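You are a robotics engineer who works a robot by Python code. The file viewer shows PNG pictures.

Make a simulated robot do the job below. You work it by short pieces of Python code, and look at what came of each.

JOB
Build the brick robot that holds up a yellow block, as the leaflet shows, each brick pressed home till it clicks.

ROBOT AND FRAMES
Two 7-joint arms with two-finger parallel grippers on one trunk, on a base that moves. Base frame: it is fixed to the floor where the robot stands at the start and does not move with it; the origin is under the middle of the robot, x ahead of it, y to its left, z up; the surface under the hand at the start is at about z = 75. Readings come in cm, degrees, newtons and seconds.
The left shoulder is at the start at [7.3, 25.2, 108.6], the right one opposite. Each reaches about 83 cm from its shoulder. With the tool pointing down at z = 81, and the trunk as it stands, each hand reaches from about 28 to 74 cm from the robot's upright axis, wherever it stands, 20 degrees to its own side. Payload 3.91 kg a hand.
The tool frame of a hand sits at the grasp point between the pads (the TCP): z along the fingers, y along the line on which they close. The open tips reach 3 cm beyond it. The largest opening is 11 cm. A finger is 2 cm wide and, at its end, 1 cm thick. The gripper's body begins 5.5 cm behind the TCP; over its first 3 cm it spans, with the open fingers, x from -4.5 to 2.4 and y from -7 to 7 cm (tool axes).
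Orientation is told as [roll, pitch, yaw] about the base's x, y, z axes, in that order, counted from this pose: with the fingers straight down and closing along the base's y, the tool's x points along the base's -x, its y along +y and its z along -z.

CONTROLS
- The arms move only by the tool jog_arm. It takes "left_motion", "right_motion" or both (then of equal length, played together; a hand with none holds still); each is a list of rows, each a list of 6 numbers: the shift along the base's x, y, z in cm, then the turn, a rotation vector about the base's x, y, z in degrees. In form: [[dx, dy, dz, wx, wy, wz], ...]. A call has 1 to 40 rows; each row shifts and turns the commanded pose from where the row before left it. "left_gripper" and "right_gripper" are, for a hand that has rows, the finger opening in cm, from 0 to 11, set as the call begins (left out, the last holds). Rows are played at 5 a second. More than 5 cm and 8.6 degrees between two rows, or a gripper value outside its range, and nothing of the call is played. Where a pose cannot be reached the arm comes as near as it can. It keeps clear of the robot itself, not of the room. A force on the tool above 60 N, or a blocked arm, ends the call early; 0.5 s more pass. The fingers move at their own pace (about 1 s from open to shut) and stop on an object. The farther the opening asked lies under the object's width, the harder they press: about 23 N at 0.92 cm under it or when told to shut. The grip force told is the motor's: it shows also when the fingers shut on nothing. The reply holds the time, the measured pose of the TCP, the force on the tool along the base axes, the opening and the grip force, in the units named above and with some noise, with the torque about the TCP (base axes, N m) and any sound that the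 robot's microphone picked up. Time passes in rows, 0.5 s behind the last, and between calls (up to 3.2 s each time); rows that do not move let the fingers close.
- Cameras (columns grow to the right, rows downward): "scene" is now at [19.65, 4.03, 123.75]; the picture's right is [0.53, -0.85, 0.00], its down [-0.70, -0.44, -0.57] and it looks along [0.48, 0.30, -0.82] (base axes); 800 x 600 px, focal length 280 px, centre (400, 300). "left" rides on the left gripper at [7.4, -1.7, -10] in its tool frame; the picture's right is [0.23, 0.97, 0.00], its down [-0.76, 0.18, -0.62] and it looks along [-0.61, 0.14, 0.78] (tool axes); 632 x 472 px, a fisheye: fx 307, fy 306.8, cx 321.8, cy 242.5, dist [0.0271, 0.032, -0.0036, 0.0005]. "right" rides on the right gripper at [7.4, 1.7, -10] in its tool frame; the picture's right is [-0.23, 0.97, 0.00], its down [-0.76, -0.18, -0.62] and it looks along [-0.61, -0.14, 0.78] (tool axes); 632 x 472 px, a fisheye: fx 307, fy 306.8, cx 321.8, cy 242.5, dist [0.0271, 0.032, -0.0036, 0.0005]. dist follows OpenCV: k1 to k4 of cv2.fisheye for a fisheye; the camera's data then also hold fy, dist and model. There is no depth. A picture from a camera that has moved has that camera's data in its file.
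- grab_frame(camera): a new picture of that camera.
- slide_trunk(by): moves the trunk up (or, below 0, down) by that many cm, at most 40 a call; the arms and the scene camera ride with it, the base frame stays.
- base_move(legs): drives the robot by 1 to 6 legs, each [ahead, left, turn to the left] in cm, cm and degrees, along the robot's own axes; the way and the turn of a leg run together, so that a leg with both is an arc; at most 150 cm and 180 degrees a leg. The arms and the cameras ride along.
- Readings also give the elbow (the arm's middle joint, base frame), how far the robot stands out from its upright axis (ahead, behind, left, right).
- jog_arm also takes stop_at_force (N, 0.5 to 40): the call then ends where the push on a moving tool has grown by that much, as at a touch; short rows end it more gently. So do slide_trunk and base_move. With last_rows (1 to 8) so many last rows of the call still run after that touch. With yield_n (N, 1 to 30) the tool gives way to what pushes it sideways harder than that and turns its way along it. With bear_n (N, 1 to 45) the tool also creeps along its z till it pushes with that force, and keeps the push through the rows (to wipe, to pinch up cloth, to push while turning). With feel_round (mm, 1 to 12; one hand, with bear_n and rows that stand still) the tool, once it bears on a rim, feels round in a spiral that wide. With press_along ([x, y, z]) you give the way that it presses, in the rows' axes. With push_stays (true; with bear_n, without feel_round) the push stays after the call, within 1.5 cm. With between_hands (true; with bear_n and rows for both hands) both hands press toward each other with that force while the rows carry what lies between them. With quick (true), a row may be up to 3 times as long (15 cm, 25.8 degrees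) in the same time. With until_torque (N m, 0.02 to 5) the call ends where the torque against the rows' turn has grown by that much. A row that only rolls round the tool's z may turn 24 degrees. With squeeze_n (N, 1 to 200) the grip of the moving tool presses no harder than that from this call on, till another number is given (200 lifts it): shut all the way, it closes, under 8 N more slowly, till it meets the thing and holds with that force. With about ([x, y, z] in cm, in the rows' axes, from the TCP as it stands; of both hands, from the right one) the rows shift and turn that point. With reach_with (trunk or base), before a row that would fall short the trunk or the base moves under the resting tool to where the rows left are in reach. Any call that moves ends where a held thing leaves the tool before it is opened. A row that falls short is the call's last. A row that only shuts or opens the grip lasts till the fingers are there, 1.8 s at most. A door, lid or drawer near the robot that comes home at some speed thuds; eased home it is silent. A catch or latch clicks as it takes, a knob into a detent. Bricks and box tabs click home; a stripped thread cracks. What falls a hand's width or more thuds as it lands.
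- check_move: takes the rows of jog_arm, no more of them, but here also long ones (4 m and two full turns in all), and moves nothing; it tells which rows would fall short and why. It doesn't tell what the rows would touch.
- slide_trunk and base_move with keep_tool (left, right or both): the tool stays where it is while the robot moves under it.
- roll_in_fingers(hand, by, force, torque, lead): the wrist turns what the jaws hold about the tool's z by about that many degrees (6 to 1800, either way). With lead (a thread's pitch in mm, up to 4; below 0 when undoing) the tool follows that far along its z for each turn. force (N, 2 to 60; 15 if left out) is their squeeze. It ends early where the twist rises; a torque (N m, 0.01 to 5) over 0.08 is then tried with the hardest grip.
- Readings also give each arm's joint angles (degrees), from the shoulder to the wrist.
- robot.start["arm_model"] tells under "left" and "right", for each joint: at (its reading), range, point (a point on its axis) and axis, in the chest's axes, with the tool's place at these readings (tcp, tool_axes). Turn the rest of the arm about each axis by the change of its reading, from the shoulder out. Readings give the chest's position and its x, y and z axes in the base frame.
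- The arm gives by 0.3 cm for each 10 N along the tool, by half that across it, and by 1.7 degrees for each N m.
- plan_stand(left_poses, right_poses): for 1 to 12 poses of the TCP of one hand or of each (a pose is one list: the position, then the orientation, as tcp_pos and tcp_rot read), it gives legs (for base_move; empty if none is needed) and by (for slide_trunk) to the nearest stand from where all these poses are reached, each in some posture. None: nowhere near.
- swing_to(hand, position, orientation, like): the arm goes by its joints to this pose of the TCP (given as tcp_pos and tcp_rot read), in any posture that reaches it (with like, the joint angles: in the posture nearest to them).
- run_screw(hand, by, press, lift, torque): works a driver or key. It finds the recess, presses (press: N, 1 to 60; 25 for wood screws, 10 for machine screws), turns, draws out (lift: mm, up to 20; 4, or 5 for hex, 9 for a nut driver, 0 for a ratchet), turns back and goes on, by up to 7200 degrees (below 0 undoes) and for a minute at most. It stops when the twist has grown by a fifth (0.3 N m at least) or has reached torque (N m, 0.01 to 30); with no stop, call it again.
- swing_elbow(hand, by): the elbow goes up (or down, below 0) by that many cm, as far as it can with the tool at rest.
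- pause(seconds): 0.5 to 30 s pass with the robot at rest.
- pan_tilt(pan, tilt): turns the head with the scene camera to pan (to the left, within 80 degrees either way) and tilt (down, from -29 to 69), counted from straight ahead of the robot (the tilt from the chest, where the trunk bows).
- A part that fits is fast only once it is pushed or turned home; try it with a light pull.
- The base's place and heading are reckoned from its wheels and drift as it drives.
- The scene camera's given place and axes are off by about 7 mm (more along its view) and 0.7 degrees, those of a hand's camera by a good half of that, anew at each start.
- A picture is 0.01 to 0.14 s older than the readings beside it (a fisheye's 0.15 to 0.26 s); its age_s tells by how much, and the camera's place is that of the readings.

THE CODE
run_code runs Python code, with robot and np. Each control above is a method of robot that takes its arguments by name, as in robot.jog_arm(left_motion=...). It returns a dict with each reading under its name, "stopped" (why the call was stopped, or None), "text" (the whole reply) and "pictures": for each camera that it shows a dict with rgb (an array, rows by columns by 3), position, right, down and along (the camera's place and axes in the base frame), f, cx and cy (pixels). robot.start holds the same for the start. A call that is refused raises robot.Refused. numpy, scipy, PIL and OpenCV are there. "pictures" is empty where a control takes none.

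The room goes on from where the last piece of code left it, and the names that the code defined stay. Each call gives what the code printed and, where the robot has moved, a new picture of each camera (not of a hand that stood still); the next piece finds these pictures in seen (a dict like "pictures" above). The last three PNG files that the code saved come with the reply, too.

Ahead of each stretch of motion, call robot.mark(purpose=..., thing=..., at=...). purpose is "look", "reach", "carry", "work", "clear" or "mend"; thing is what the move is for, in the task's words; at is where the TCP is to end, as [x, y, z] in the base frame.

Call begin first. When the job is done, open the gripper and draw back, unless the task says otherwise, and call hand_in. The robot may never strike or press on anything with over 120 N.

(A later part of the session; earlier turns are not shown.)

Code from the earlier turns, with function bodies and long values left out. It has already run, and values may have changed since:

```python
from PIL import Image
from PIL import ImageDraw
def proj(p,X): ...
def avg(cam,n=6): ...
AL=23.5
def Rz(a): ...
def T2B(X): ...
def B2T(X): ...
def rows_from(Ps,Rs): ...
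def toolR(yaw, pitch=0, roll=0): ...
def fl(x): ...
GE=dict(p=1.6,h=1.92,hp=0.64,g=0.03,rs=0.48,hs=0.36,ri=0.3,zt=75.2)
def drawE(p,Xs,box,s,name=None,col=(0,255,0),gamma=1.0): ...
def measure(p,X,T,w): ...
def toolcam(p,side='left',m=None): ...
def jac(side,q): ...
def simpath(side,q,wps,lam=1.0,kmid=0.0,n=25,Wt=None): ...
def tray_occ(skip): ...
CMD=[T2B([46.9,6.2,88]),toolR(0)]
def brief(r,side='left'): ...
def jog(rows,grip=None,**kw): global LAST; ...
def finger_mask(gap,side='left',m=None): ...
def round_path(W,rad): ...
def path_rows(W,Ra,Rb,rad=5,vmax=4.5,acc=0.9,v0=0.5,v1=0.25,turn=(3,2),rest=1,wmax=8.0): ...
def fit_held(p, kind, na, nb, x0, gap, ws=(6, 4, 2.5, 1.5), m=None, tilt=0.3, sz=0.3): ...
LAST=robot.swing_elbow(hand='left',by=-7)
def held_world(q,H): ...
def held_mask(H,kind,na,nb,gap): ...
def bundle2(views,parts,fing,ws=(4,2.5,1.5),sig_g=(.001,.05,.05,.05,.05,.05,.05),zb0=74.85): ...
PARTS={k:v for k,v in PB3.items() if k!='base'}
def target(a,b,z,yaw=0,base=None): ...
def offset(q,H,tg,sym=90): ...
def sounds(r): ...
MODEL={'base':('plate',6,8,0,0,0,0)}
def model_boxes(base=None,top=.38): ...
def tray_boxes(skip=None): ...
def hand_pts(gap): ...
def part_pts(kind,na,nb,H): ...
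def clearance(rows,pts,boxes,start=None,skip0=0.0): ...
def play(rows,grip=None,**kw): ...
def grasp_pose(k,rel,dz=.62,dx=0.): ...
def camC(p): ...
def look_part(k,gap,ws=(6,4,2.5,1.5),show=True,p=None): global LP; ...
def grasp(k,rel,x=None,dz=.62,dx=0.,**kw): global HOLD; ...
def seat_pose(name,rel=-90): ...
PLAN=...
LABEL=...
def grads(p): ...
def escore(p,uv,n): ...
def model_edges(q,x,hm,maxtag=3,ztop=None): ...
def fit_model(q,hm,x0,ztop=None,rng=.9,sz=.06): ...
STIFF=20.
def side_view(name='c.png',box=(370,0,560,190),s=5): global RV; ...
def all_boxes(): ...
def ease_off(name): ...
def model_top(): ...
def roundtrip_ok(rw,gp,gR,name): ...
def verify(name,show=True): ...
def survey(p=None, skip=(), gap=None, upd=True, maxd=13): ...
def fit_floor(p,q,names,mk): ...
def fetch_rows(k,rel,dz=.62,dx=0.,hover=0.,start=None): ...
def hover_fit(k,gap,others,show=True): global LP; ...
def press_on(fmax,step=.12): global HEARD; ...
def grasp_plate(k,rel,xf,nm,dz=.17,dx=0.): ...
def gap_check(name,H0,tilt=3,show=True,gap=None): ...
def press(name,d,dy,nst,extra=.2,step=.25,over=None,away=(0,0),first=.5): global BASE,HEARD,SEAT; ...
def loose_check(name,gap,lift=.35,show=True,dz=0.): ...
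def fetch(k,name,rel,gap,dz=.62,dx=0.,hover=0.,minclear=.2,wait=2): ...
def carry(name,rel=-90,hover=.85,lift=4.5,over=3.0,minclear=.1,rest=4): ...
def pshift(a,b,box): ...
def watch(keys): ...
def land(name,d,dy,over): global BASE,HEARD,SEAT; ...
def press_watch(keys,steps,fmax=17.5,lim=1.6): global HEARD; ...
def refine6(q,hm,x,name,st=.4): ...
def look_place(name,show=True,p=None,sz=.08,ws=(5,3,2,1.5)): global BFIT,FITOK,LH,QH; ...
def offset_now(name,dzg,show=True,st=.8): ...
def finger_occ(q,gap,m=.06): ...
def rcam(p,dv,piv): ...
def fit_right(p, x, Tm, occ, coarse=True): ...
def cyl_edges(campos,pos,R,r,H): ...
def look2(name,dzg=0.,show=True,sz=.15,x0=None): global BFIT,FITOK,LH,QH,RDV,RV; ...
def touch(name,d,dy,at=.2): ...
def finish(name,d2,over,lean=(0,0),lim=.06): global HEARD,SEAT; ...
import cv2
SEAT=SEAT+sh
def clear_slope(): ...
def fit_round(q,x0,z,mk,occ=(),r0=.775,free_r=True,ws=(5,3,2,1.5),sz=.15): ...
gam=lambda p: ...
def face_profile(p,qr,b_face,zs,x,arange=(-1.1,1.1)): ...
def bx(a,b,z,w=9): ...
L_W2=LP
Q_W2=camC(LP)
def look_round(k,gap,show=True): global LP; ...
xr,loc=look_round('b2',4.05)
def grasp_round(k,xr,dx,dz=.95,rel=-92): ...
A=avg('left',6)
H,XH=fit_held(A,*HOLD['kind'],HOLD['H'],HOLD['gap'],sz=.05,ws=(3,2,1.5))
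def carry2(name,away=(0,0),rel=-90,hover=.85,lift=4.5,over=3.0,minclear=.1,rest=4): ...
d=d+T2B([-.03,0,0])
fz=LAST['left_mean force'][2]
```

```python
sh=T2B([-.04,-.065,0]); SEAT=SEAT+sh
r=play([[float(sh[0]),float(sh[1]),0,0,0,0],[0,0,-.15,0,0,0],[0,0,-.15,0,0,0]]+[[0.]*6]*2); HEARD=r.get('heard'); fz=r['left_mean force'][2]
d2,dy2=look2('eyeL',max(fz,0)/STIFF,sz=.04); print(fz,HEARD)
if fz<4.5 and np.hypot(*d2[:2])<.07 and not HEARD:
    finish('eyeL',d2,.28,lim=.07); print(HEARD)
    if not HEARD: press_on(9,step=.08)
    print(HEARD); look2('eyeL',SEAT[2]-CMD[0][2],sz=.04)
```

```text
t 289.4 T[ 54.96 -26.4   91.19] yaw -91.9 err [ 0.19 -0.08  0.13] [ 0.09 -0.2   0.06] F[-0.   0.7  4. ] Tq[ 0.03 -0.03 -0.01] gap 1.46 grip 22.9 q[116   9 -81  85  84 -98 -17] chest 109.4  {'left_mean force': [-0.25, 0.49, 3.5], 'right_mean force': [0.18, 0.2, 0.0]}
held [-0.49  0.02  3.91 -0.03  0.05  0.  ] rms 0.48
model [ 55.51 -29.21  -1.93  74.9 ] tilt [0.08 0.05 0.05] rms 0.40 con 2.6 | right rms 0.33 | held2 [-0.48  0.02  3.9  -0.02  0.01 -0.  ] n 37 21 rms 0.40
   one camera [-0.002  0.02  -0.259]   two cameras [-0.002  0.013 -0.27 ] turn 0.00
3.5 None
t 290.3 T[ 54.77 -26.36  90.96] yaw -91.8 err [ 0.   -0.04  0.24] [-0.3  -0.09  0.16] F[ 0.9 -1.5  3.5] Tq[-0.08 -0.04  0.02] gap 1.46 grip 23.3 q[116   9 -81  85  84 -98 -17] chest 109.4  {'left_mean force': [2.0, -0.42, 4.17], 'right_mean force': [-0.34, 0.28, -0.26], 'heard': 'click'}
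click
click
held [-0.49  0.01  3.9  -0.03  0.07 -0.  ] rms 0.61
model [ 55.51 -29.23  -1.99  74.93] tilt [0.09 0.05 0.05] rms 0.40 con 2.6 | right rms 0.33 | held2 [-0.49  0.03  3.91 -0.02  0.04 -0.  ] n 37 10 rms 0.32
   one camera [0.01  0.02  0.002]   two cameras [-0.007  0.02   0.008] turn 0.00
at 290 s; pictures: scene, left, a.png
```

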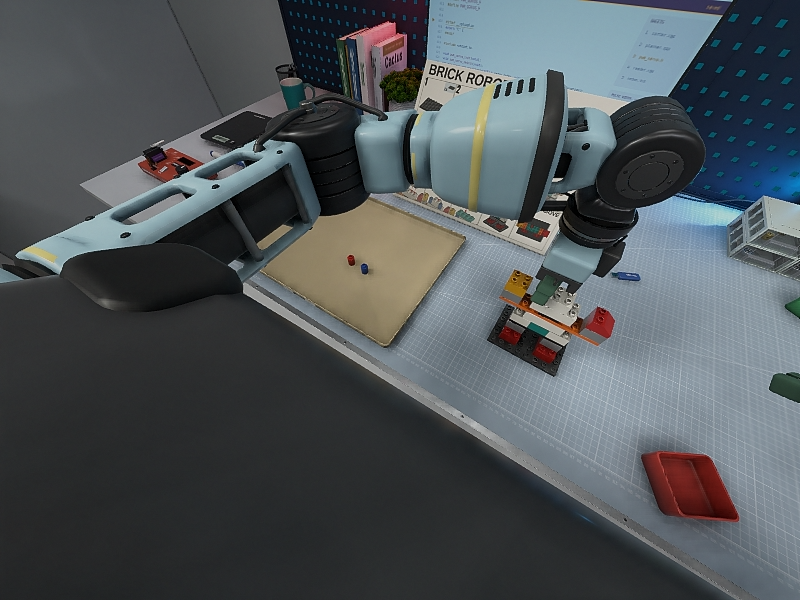

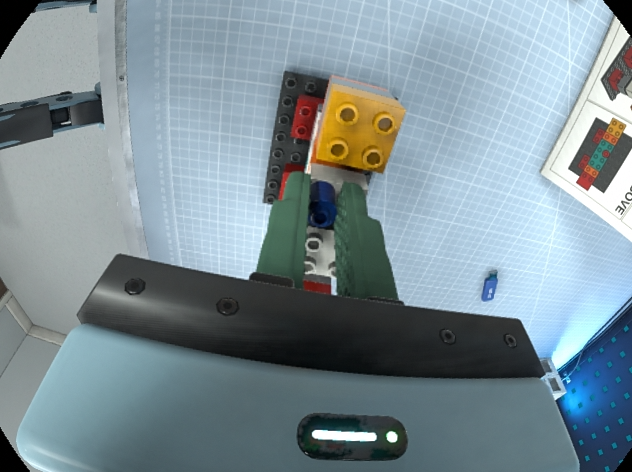

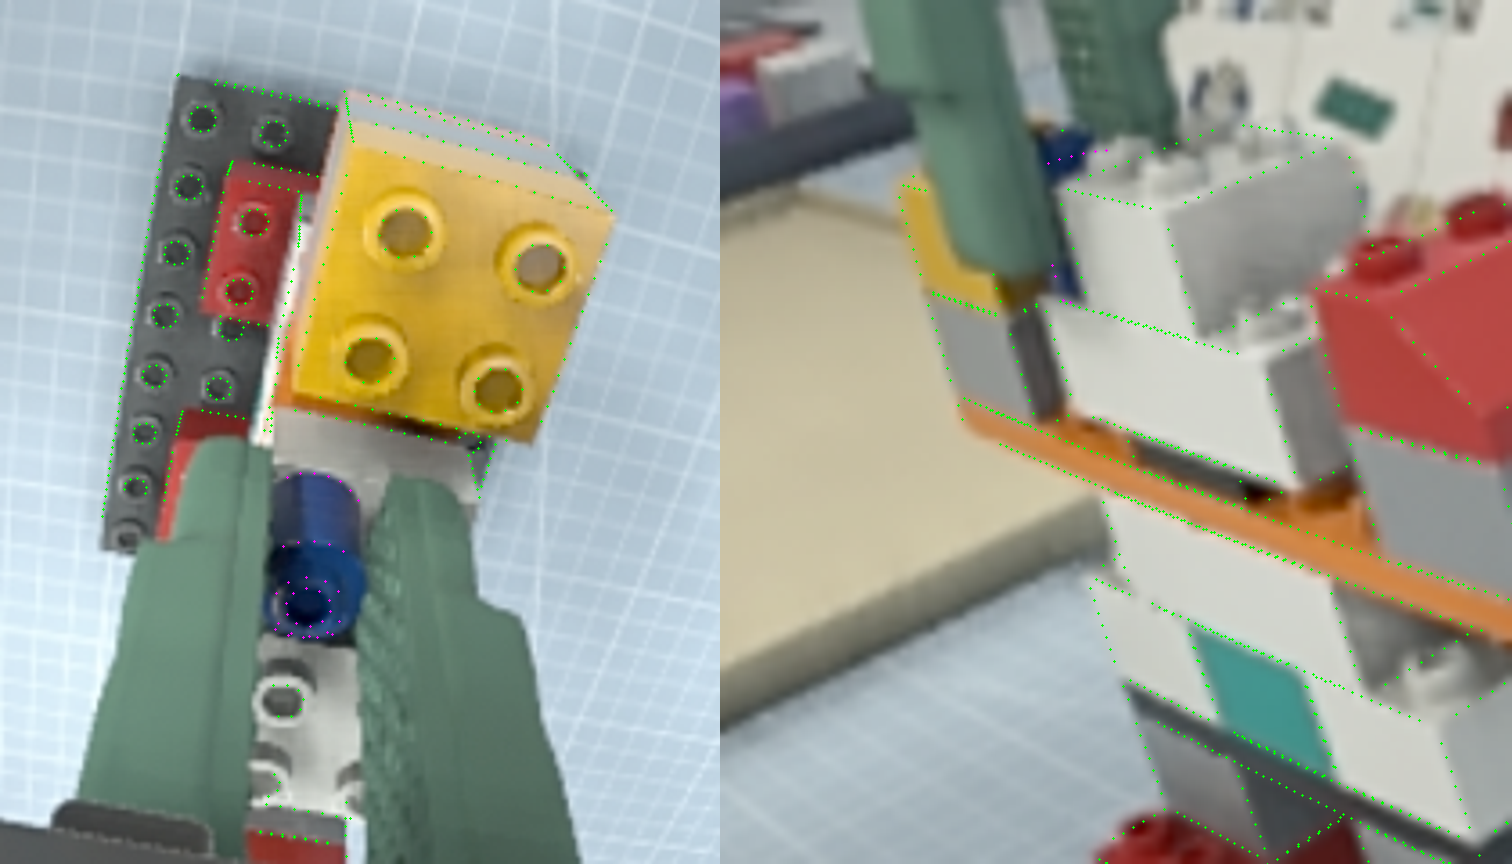

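```python
def ease_off2(name,keep=.04):
    assert HEARD and 'click' in HEARD
    up=max(LAST['left_mean force'][2]/STIFF-keep,.02); robot.mark(purpose='clear',thing=LABEL[name],at=fl(SEAT+[0,0,5]))
    n=1 if up<.3 else 2; play([[0,0,float(up/n),0,0,0]]*n); MODEL[name]=PLAN[name]
ease_off2('eyeL'); fetch('b1','eyeR',-92,2.7,dz=.95,dx=-.42,minclear=.15); xr,loc=look_round('b1',2.7); side_view(box=(380,0,560,200))
```

```text
t 290.6 T[ 54.78 -26.36  90.96] yaw -91.8 err [ 0.01 -0.04  0.07] [-0.2   0.01  0.16] F[ 0.6 -0.5  1.9] Tq[-0.02 -0.05  0.01] gap 1.46 grip 23.4 q[116   9 -81  85  84 -98 -17] chest 109.4  
17 clear [('face', 0.23), ('eyeL', 0.49), ('b1', 0.55), ('yellow', 1.02)] every row is in reach
t 294.6 T[52.    6.12 79.1 ] yaw -91.8 err [ 0.11 -0.02 -0.01] [-0.2   0.01  0.2 ] F[0.6 0.3 0.6] Tq[-0.01 -0.01  0.01] gap 2.65 grip 0.1 q[100  58 -82 106  77 -84 -45] chest 109.7  
b1 seen [51.85  6.53 75.11  0.76] map [51.9   6.56] rms 0.45 in tool [ 0.39 -0.05  4.  ]
at 295 s; pictures: scene, left, a.png, c.png
```

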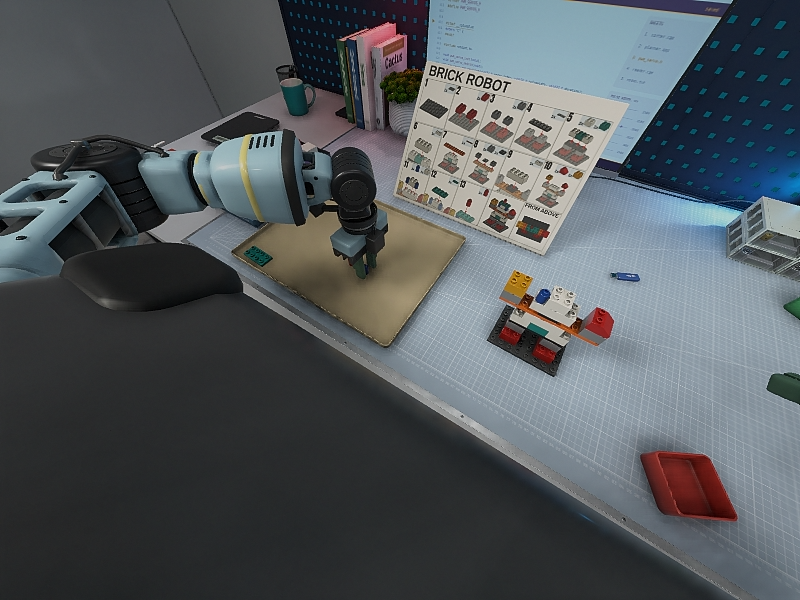

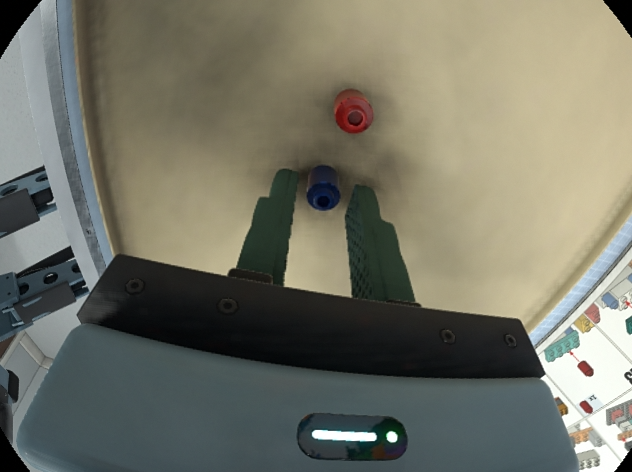

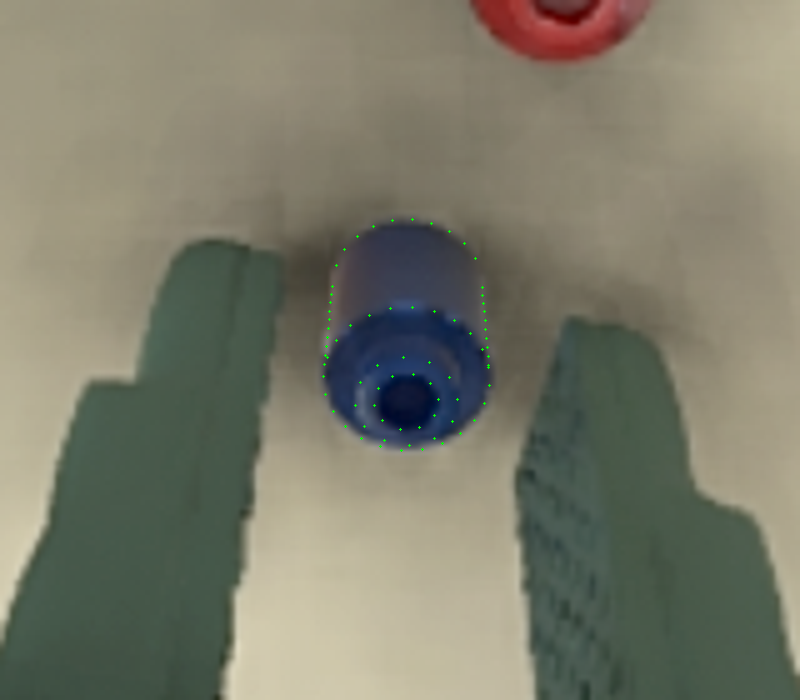

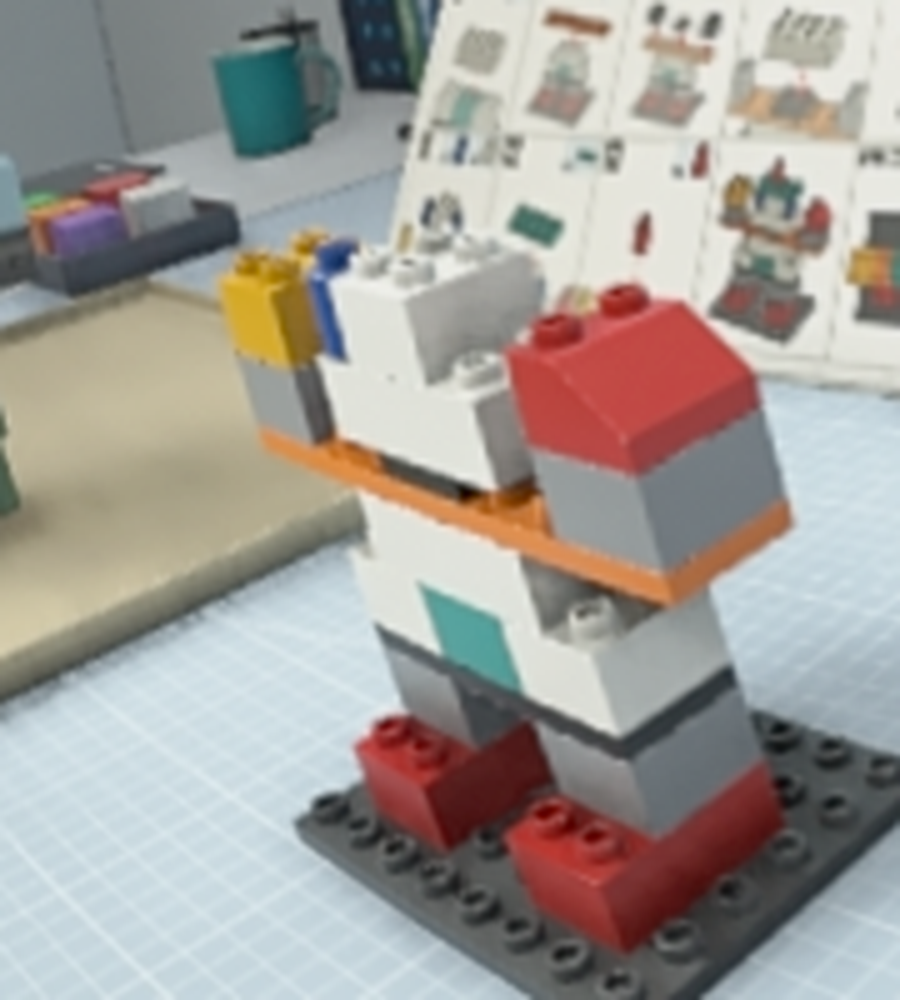

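```python
xq,rms,_=fit_round(camC(LP),PARTS['rr'][3:5],GE['zt'],finger_mask(2.7),r0=.76,free_r=False,sz=.08); print('rr',xq.round(2),rms); PARTS['rr'][3:5]=list(xq[:2])
grasp('b1',-92,dz=.95,dx=-.42)
A=avg('left',6); H,XH=fit_held(A,*HOLD['kind'],(np.array([.42,0,3.93]),HOLD['H'][1]),HOLD['gap'],sz=.04,ws=(3,2,1.5)); assert abs(H[0][0]-.42)<.12
HOLD['H']=(H[0],HOLD['H'][1])
carry2('eyeR',away=(0,-.3),minclear=.25); d,dy=look2('eyeR',sz=.07)
```

```text
rr [52.32 10.52 75.14  0.76] 0.4408749909928017
t 295.2 T[52.11  6.11 79.14] yaw -91.8 err [ 0.22 -0.03  0.03] [-0.2   0.01  0.2 ] F[ 0.5 -0.2  0.1] Tq[-0.01  0.   -0.04] gap 1.46 grip 22.7 q[100  58 -82 106  77 -84 -44] chest 109.7  {'left_mean force': [-0.34, 0.0, 0.03], 'right_mean force': [0.1, 0.04, -0.15]}
held [ 0.37  0.04  3.93  0.01  0.1  -0.  ] rms 0.42
21 clear [('face', 0.35), ('head', 0.5), ('slope', 0.77), ('yellow', 1.43)]
t 299.5 T[ 54.79 -32.16  91.58] yaw -91.8 err [ 0.16  0.04 -0.19] [-0.2   0.01  0.01] F[ 0.5 -0.2  0.7] Tq[ 0.03 -0.01  0.02] gap 1.46 grip 22.9 q[117  -1 -81  75  84 -97 -17] chest 109.6  {'left_mean force': [-0.13, 0.16, -0.03], 'right_mean force': [-0.01, 0.15, -0.24]}
held [ 0.34  0.04  3.94  0.02  0.   -0.  ] rms 0.62
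model [ 55.55 -29.25  -2.05  74.93] tilt [0.11 0.1  0.08] rms 0.45 con 2.5 | right rms 0.31 | held2 [0.37 0.03 3.9  0.   0.   0.  ] n 37 29 rms 0.38
   one camera [-0.024  0.238 -0.741]   two cameras [-0.011  0.21  -0.775] turn 0.00
at 300 s; pictures: scene, left, a.png
```

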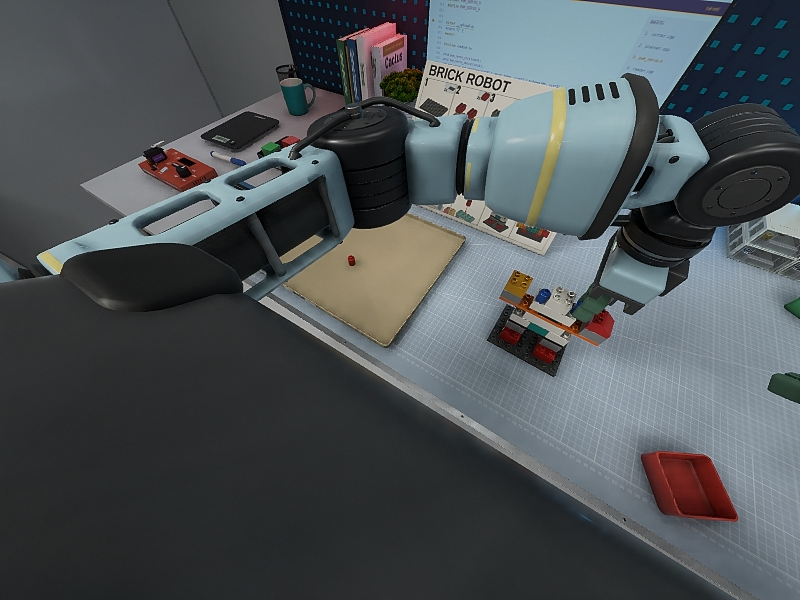

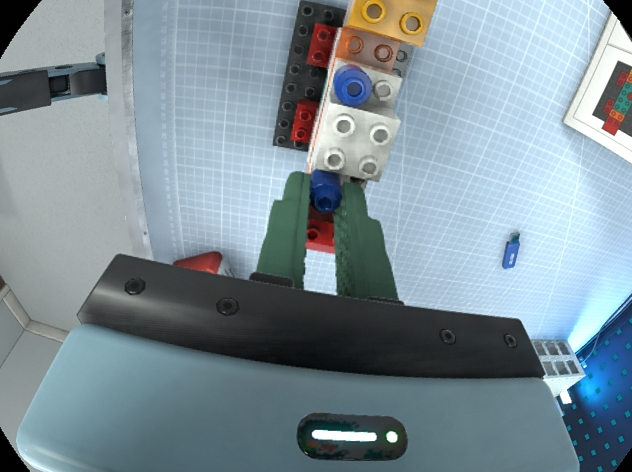

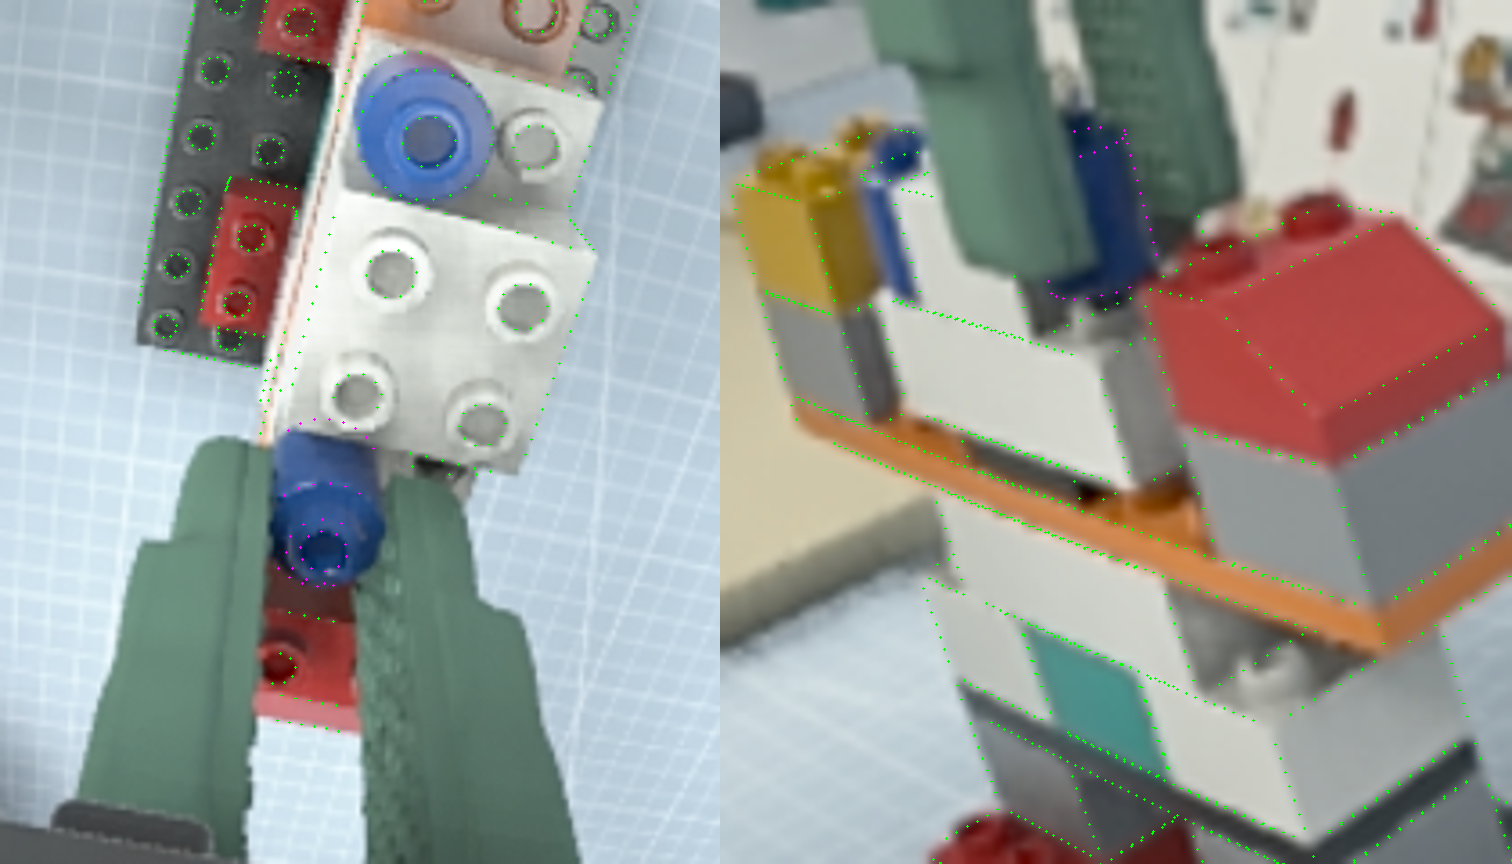

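```python
d=d+T2B([0,-.03,0]); land('eyeR',d,0.,-.36); fz=LAST['left_mean force'][2]; d2,dy2=look2('eyeR',max(fz,0)/STIFF,sz=.05)
if np.hypot(*d2[:2])<.15:
    sh=np.r_[d2[:2]*.9,0] if np.hypot(*d2[:2])>.03 else np.zeros(3); SEAT=SEAT+sh
    rows=([[float(sh[0]),float(sh[1]),0,0,0,0]] if sh.any() else [])+[[0,0,-.15,0,0,0]]*2+[[0.]*6]*2
    r=play(rows); HEARD=r.get('heard'); fz=r['left_mean force'][2]; d2,dy2=look2('eyeR',max(fz,0)/STIFF,sz=.04); print(fz,HEARD)
    if fz<4.5 and np.hypot(*d2[:2])<.06 and d2[2]>-.36 and not HEARD:
        finish('eyeR',d2,.28,lim=.07); print(HEARD)
        if not HEARD: press_on(9,step=.08)
        print(HEARD); look2('eyeR',SEAT[2]-CMD[0][2],sz=.04)
```

```text
t 300.6 T[ 54.74 -31.95  91.12] yaw -91.9 err [ 0.12  0.06 -0.23] [-0.1   0.   -0.09] F[-0.3 -0.3 -0.5] Tq[-0.    0.04  0.01] gap 1.46 grip 23.0 q[117  -1 -82  75  84 -97 -17] chest 109.6  {'left_mean force': [-0.09, -0.03, -0.28], 'right_mean force': [0.0, 0.09, -0.24]}
held [ 0.38  0.02  3.92 -0.01 -0.03 -0.  ] rms 0.64
model [ 55.52 -29.25  -1.93  74.97] tilt [0.09 0.09 0.07] rms 0.44 con 2.5 | right rms 0.31 | held2 [ 0.41  0.01  3.89  0.   -0.02  0.  ] n 38 30 rms 0.16
   one camera [-0.009  0.012 -0.299]   two cameras [-0.002 -0.017 -0.327] turn 0.00
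t 301.5 T[ 54.66 -32.04  91.06] yaw -91.9 err [ 0.04 -0.03  0.01] [ 0.   -0.   -0.09] F[-1.6  1.4  4.7] Tq[0.06 0.03 0.05] gap 1.46 grip 23.1 q[117  -1 -82  75  84 -97 -17] chest 109.6  {'left_mean force': [-1.12, 0.57, 3.54], 'right_mean force': [0.3, -0.33, -0.03]}
held [ 0.4   0.01  3.92 -0.01  0.01 -0.  ] rms 0.58
model [ 55.51 -29.24  -1.97  74.94] tilt [0.14 0.16 0.13] rms 0.45 con 2.6 | right rms 0.31 | held2 [ 0.4   0.01  3.91 -0.01  0.    0.  ] n 38 29 rms 0.37
   one camera [-0.005 -0.003 -0.217]   two cameras [ 0.    -0.007 -0.222] turn 0.00
3.54 None
t 302.4 T[ 54.74 -32.15  90.73] yaw -91.9 err [ 0.12 -0.14  0.02] [ 0.   -0.   -0.09] F[-1.1  1.8  4.2] Tq[ 0.07  0.06 -0.05] gap 1.46 grip 23.0 q[116  -1 -82  75  84 -97 -17] chest 109.6  {'left_mean force': [-1.41, 0.89, 5.04], 'right_mean force': [0.37, -0.17, 0.16], 'heard': 'click'}
click
click
held [ 0.38  0.02  3.92 -0.01 -0.01  0.  ] rms 0.64
model [ 55.52 -29.23  -1.89  74.98] tilt [0.21 0.1  0.15] rms 0.45 con 2.6 | right rms 0.32 | held2 [ 0.4   0.01  3.91 -0.01 -0.01  0.  ] n 38 21 rms 0.22
   one camera [-0.008  0.013  0.066]   two cameras [-0.002  0.002  0.058] turn 0.00
at 302 s; pictures: scene, left, a.png
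```

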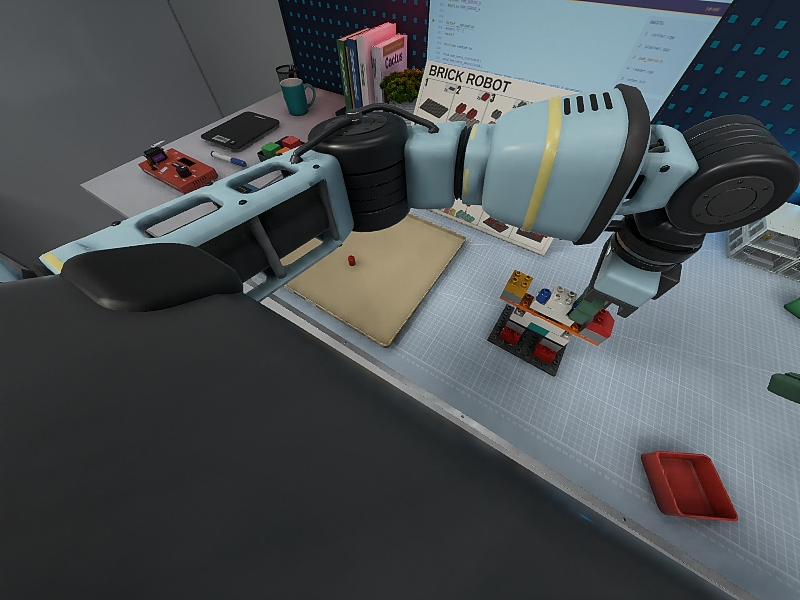

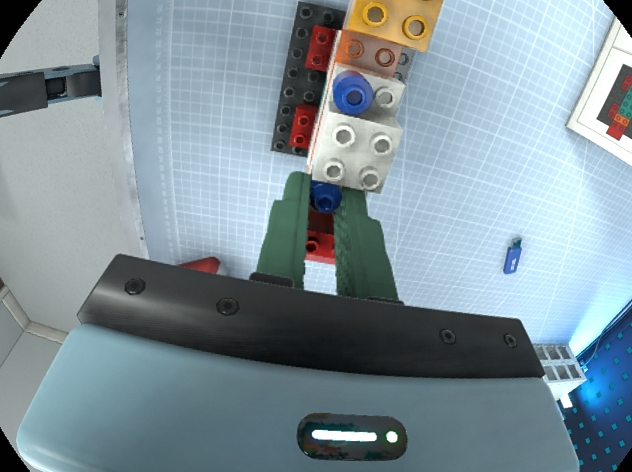

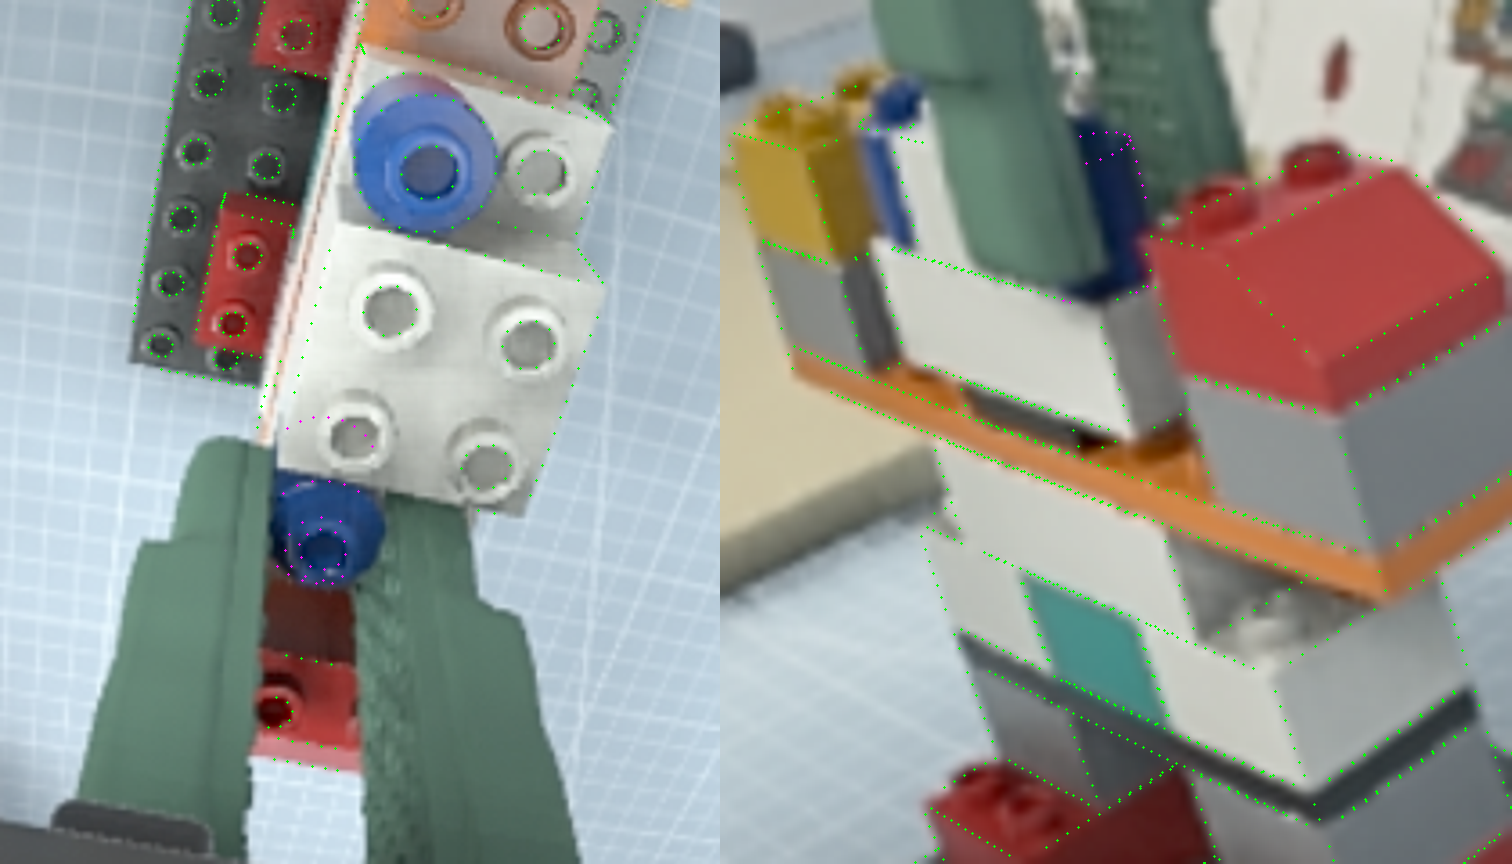

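```python
def orthoT(p,q,z,ur,vr,s=60):
    us=np.arange(ur[1],ur[0],-1/s); vs=np.arange(vr[1],vr[0],-1/s); U,V=np.meshgrid(us,vs,indexing='ij')
    P=np.stack([U.ravel(),V.ravel(),np.full(U.size,z)],1)@Rz(AL).T; uv=proj(q,P).reshape(*U.shape,2).astype(np.float32)
    o=cv2.remap(p['rgb'],uv[...,0],uv[...,1],cv2.INTER_CUBIC); im=Image.fromarray(np.clip(255*(o/255.)**.8,0,255).astype(np.uint8)); dr=ImageDraw.Draw(im)
    for u in range(int(np.ceil(ur[0])),int(ur[1])+1): y=(ur[1]-u)*s; dr.line([(0,y),(25,y)],fill=(255,0,0)); dr.text((28,y-5),str(u),fill=(255,0,0))
    for v in range(int(np.ceil(vr[0])),int(vr[1])+1): xx=(vr[1]-v)*s; dr.line([(xx,0),(xx,15)],fill=(255,0,0)); dr.text((xx-5,17),str(v),fill=(255,0,0))
    return im
print('cam W2',B2T(Q_W2['position']).round(1))
a=orthoT(L_W2,Q_W2,75.1,(37,46),(12,37)); a.save('a.png')
# the b1 pick picture sees the near wall from inside
sv=[CMD[0].copy(),CMD[1].copy()]; CMD[0]=T2B([51.89,6.14,79.11]); CMD[1]=toolR(-92); q1=camC(LP); CMD[0],CMD[1]=sv
print('cam b1',B2T(q1['position']).round(1))
b=orthoT(LP,q1,75.1,(36,43),(3,28)); b.save('b.png')
```

```text
cam W2 [34.8 16.4 88.9]
cam b1 [50.5 13.5 89.1]
at 302 s; pictures: a.png, b.png
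```

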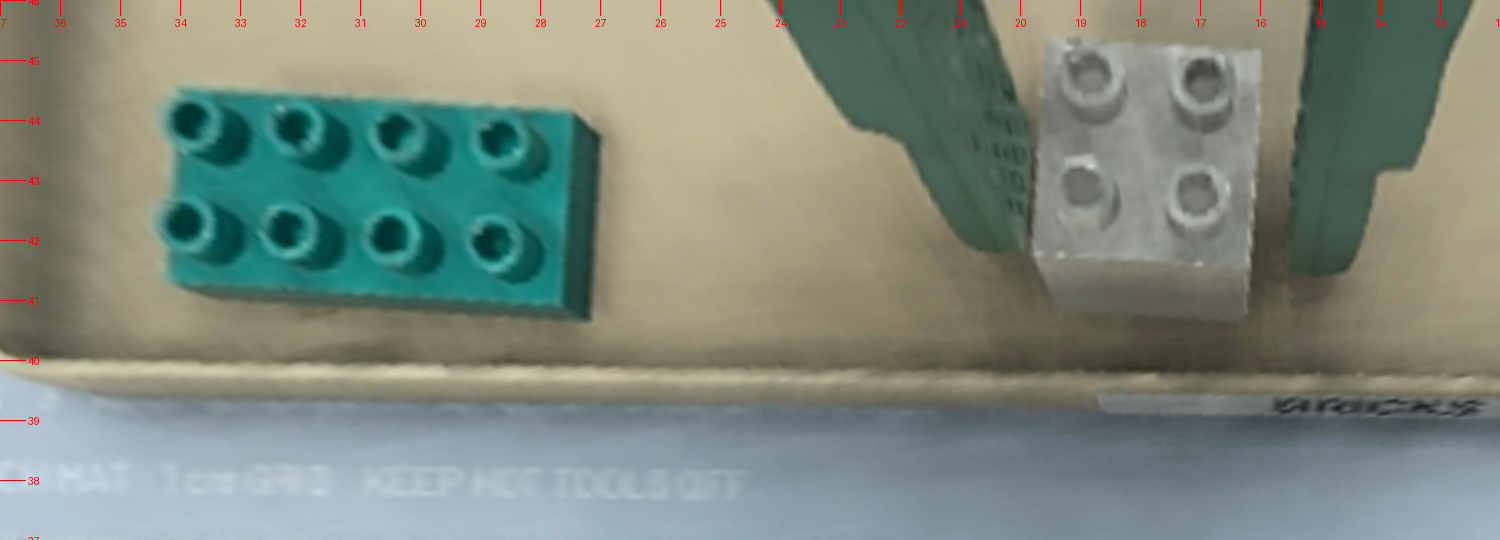

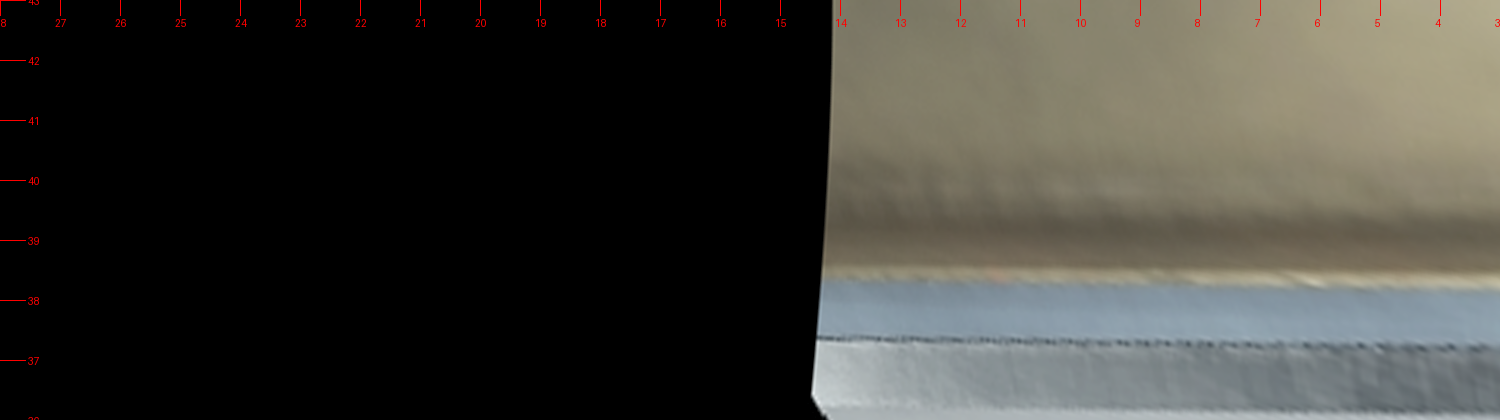

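```python
PARTS['tealp'][3:6]=[42.5,30.24,-3.35]
MODEL_save=dict(MODEL); MODEL['eyeR']=PLAN['eyeR']
st=(CMD[0]+[0,0,.19],CMD[1])
rw,gp,gR=fetch_rows('tealp',0,.36,.25,2.8,start=st)
print(len(rw),clearance(rw,hand_pts(7.25),all_boxes(),start=st,skip0=.5))
p=st[0]+np.sum(np.array(rw)[:,:3],0); sp=target(*PLAN['cap'][3:6])[0]+[0,0,3.3]
rrp,rrR=grasp_pose('rr',-92,.95,0); ap=target(*PLAN['ant'][3:6])[0]+[0,0,3.9]
back=rows_from([p,gp,gp+[0,0,8],sp+[0,0,4],sp-[0,0,1.3],sp+[0,0,5],rrp+[0,0,8],rrp,rrp+[0,0,8],ap+[0,0,4],ap-[0,0,.4]],[gR,gR,gR,toolR(-2),toolR(-2),toolR(-2),rrR,rrR,rrR,rrR,rrR])
r=robot.check_move(left_motion=rw+back); print(r['text'])
MODEL.clear(); MODEL.update(MODEL_save)
```

```text
25 [('face', 1.23), ('slope', 1.61), ('head', 1.73), ('rimL', 2.0)]
every row is in reach
at 302 s; pictures: scene
```

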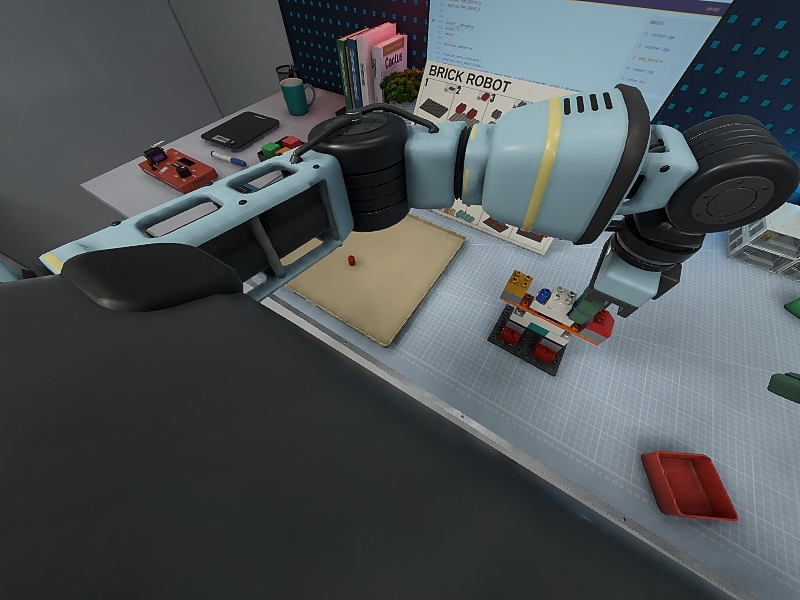

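```python
ease_off2('eyeR'); fetch('tealp','cap',0,7.25,dz=.36,dx=.25,hover=2.8,minclear=.12); xf,nm=hover_fit('tealp',7.25,[]); print(xf.round(2)); side_view(box=(380,0,560,200))
```

```text
t 302.8 T[ 54.73 -32.14  90.74] yaw -91.9 err [ 0.11 -0.13 -0.18] [-0.   -0.1  -0.09] F[0.1 0.4 0.8] Tq[ 0.01 -0.    0.02] gap 1.46 grip 23.0 q[116  -1 -82  75  84 -97 -17] chest 109.6  
27 clear [('face', 1.23), ('slope', 1.61), ('head', 1.75), ('rimL', 2.0)] every row is in reach
t 308.8 T[42.38 30.31 81.13] yaw -3.7 err [ 0.13  0.06 -0.19] [-0.21 -0.09 -0.35] F[-0.1 -0.5  0.3] Tq[0.03 0.01 0.  ] gap 7.25 grip 0.0 q[ 92  91 -76 102  88 -75   7] chest 109.6  {'left_mean force': [-0.1, -0.07, 0.17], 'right_mean force': [0.27, -0.05, 0.09]}
floor 75.270 +- 0.034 rms 0.21 {'tealp': [-0.05, 0.01, -0.06]}
[75.27 42.45 30.25 -3.41]
at 309 s; pictures: scene, left, a.png, c.png
```

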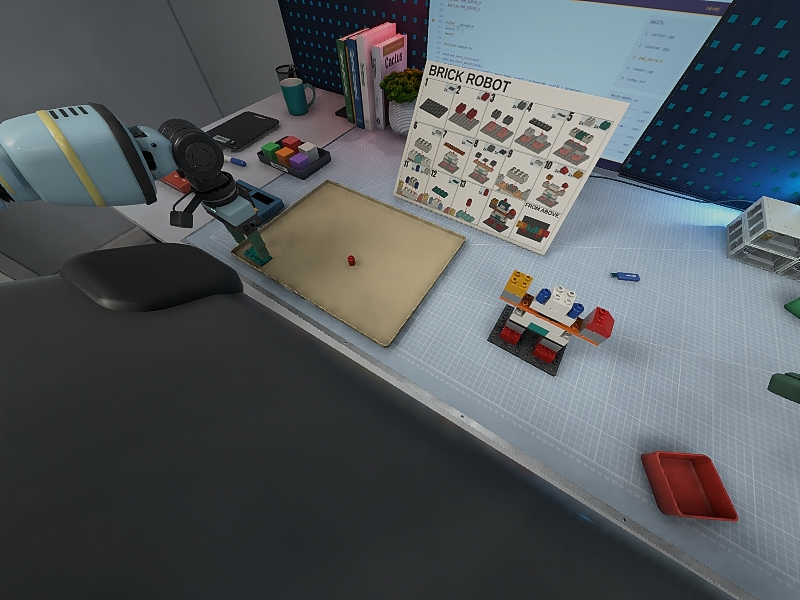

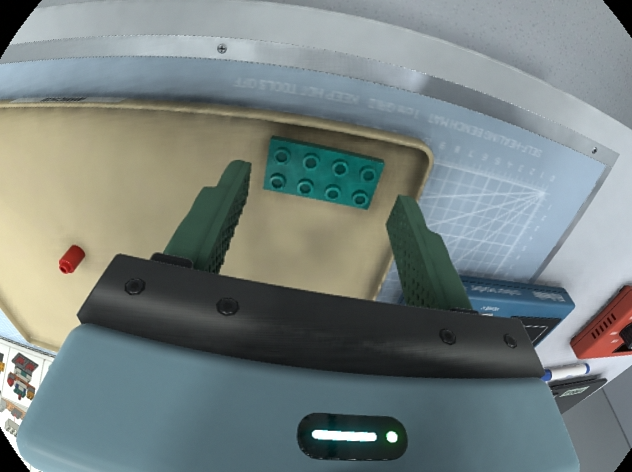

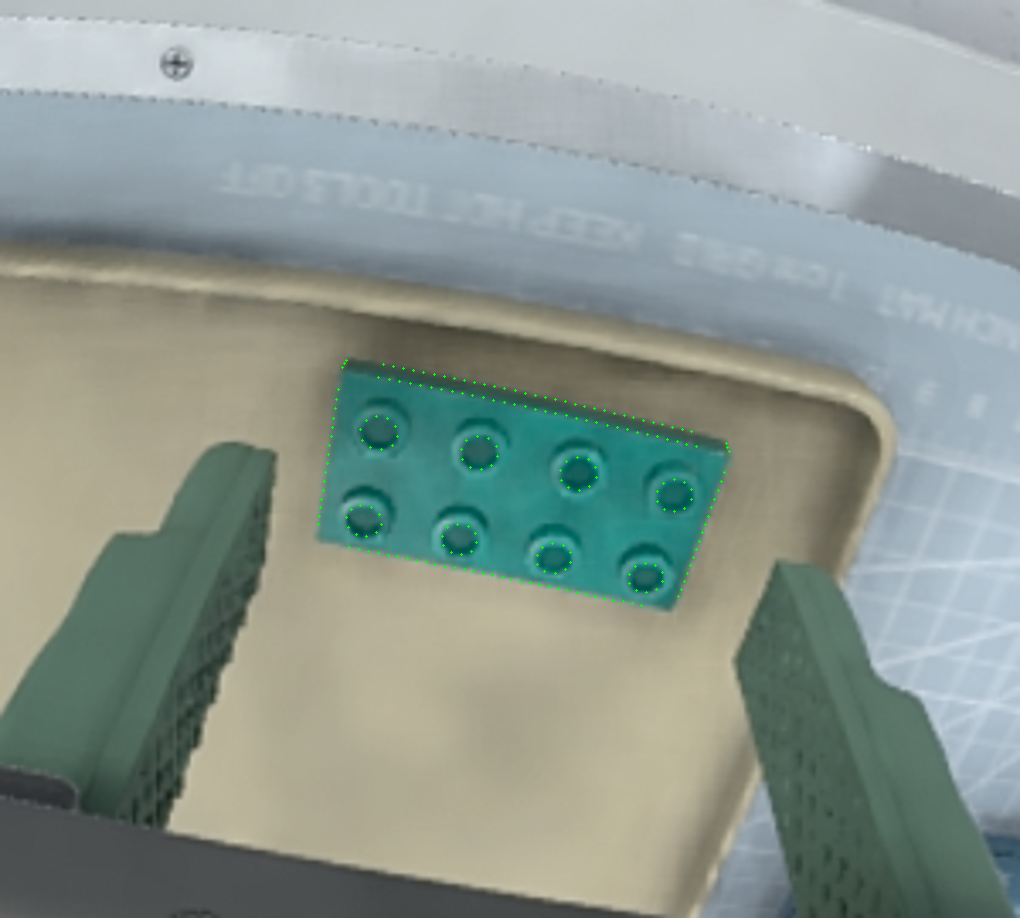

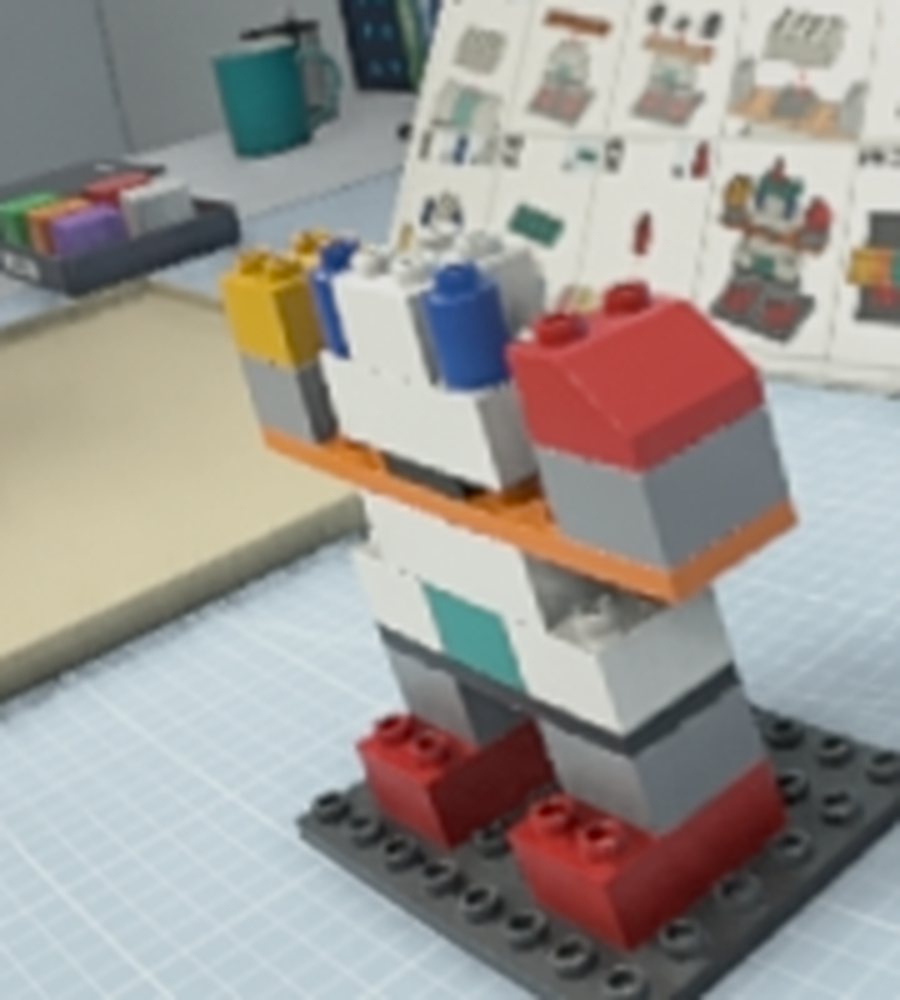

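```python
q=camC(LP)
def at_z(q,uv,z):
    from scipy.optimize import least_squares
    return least_squares(lambda a:proj(q,T2B([a[0],a[1],z]))-np.array(uv),[42,34]).x
rim=[at_z(q,np.array(uv)/3.4+[170,30],76.25) for uv in ((868,480),(760,765))]; print(np.round(rim,2)); assert min(r[1] for r in rim)>35.4
grasp_plate('tealp',0,xf,nm,dz=.27,dx=.25)
A=avg('left',6); H,XH=fit_held(A,*HOLD['kind'],HOLD['H'],HOLD['gap'],sz=.1,ws=(3,2,1.5)); drawE(toolcam(A),XH,(220,130,440,270),5,'a.png',gamma=.7)
assert abs(H[0][2]-3.27)<.14 and abs(H[0][0]+.25)<.25
HOLD['H']=(H[0],HOLD['H'][1]); carry2('cap',rel=0,minclear=.3); d,dy=look2('cap',sz=.1)
```

```text
[[40.88 35.81]
 [47.13 35.87]]
clear [('tealp', 0.45), ('rimL', 0.56), ('rimN', 1.43), ('rr', 13.67)]
t 310.3 T[42.68 30.4  78.35] yaw -3.7 err [ 0.48  0.14 -0.19] [-0.11 -0.09 -0.29] F[-0.  -1.1  0.6] Tq[ 0.03 -0.03 -0.02] gap 7.24 grip 0.1 q[ 90  90 -78 100  86 -71   7] chest 109.6  {'left_mean force': [-0.13, -0.41, 0.26], 'right_mean force': [0.16, 0.36, 0.04]}
t 311.3 T[42.67 30.41 78.37] yaw -3.7 err [ 0.47  0.14 -0.17] [-0.11 -0.09 -0.29] F[ 0.8  0.1 -0.3] Tq[ 0.05 -0.02  0.  ] gap 6.29 grip 23.4 q[ 90  90 -78 100  86 -71   7] chest 109.6  {'left_mean force': [-0.05, -0.35, 0.5], 'right_mean force': [0.02, -0.2, -0.04]}
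held [-0.15  0.04  3.26  0.01  0.1   0.06] rms 0.31
26 clear [('face', 0.5), ('eyeL', 0.5), ('eyeR', 0.5), ('rimL', 1.04)]
t 316.6 T[ 55.55 -29.26  92.92] yaw -2.0 err [ 0.15  0.02 -0.1 ] [-0.1   0.    0.05] F[-0.4  0.7 -0.6] Tq[-0.01 -0.03  0.01] gap 6.29 grip 22.8 q[119   4 -81  78  87 -98  72] chest 109.3  {'left_mean force': [-0.04, 0.23, 0.12], 'right_mean force': [0.19, 0.32, 0.3]}
held [-0.16  0.04  3.27 -0.    0.25  0.07] rms 0.29
model [ 55.65 -29.17  -1.7   74.84] tilt [0.04 0.24 0.02] rms 0.30 con 2.4 | right rms 0.34 | held2 [-0.17  0.04  3.28 -0.01  0.13  0.03] n 292 104 rms 0.24
   one camera [ 0.112  0.075 -0.844]   two cameras [ 0.103  0.073 -0.83 ] turn 0.34
at 317 s; pictures: scene, left, a.png
```

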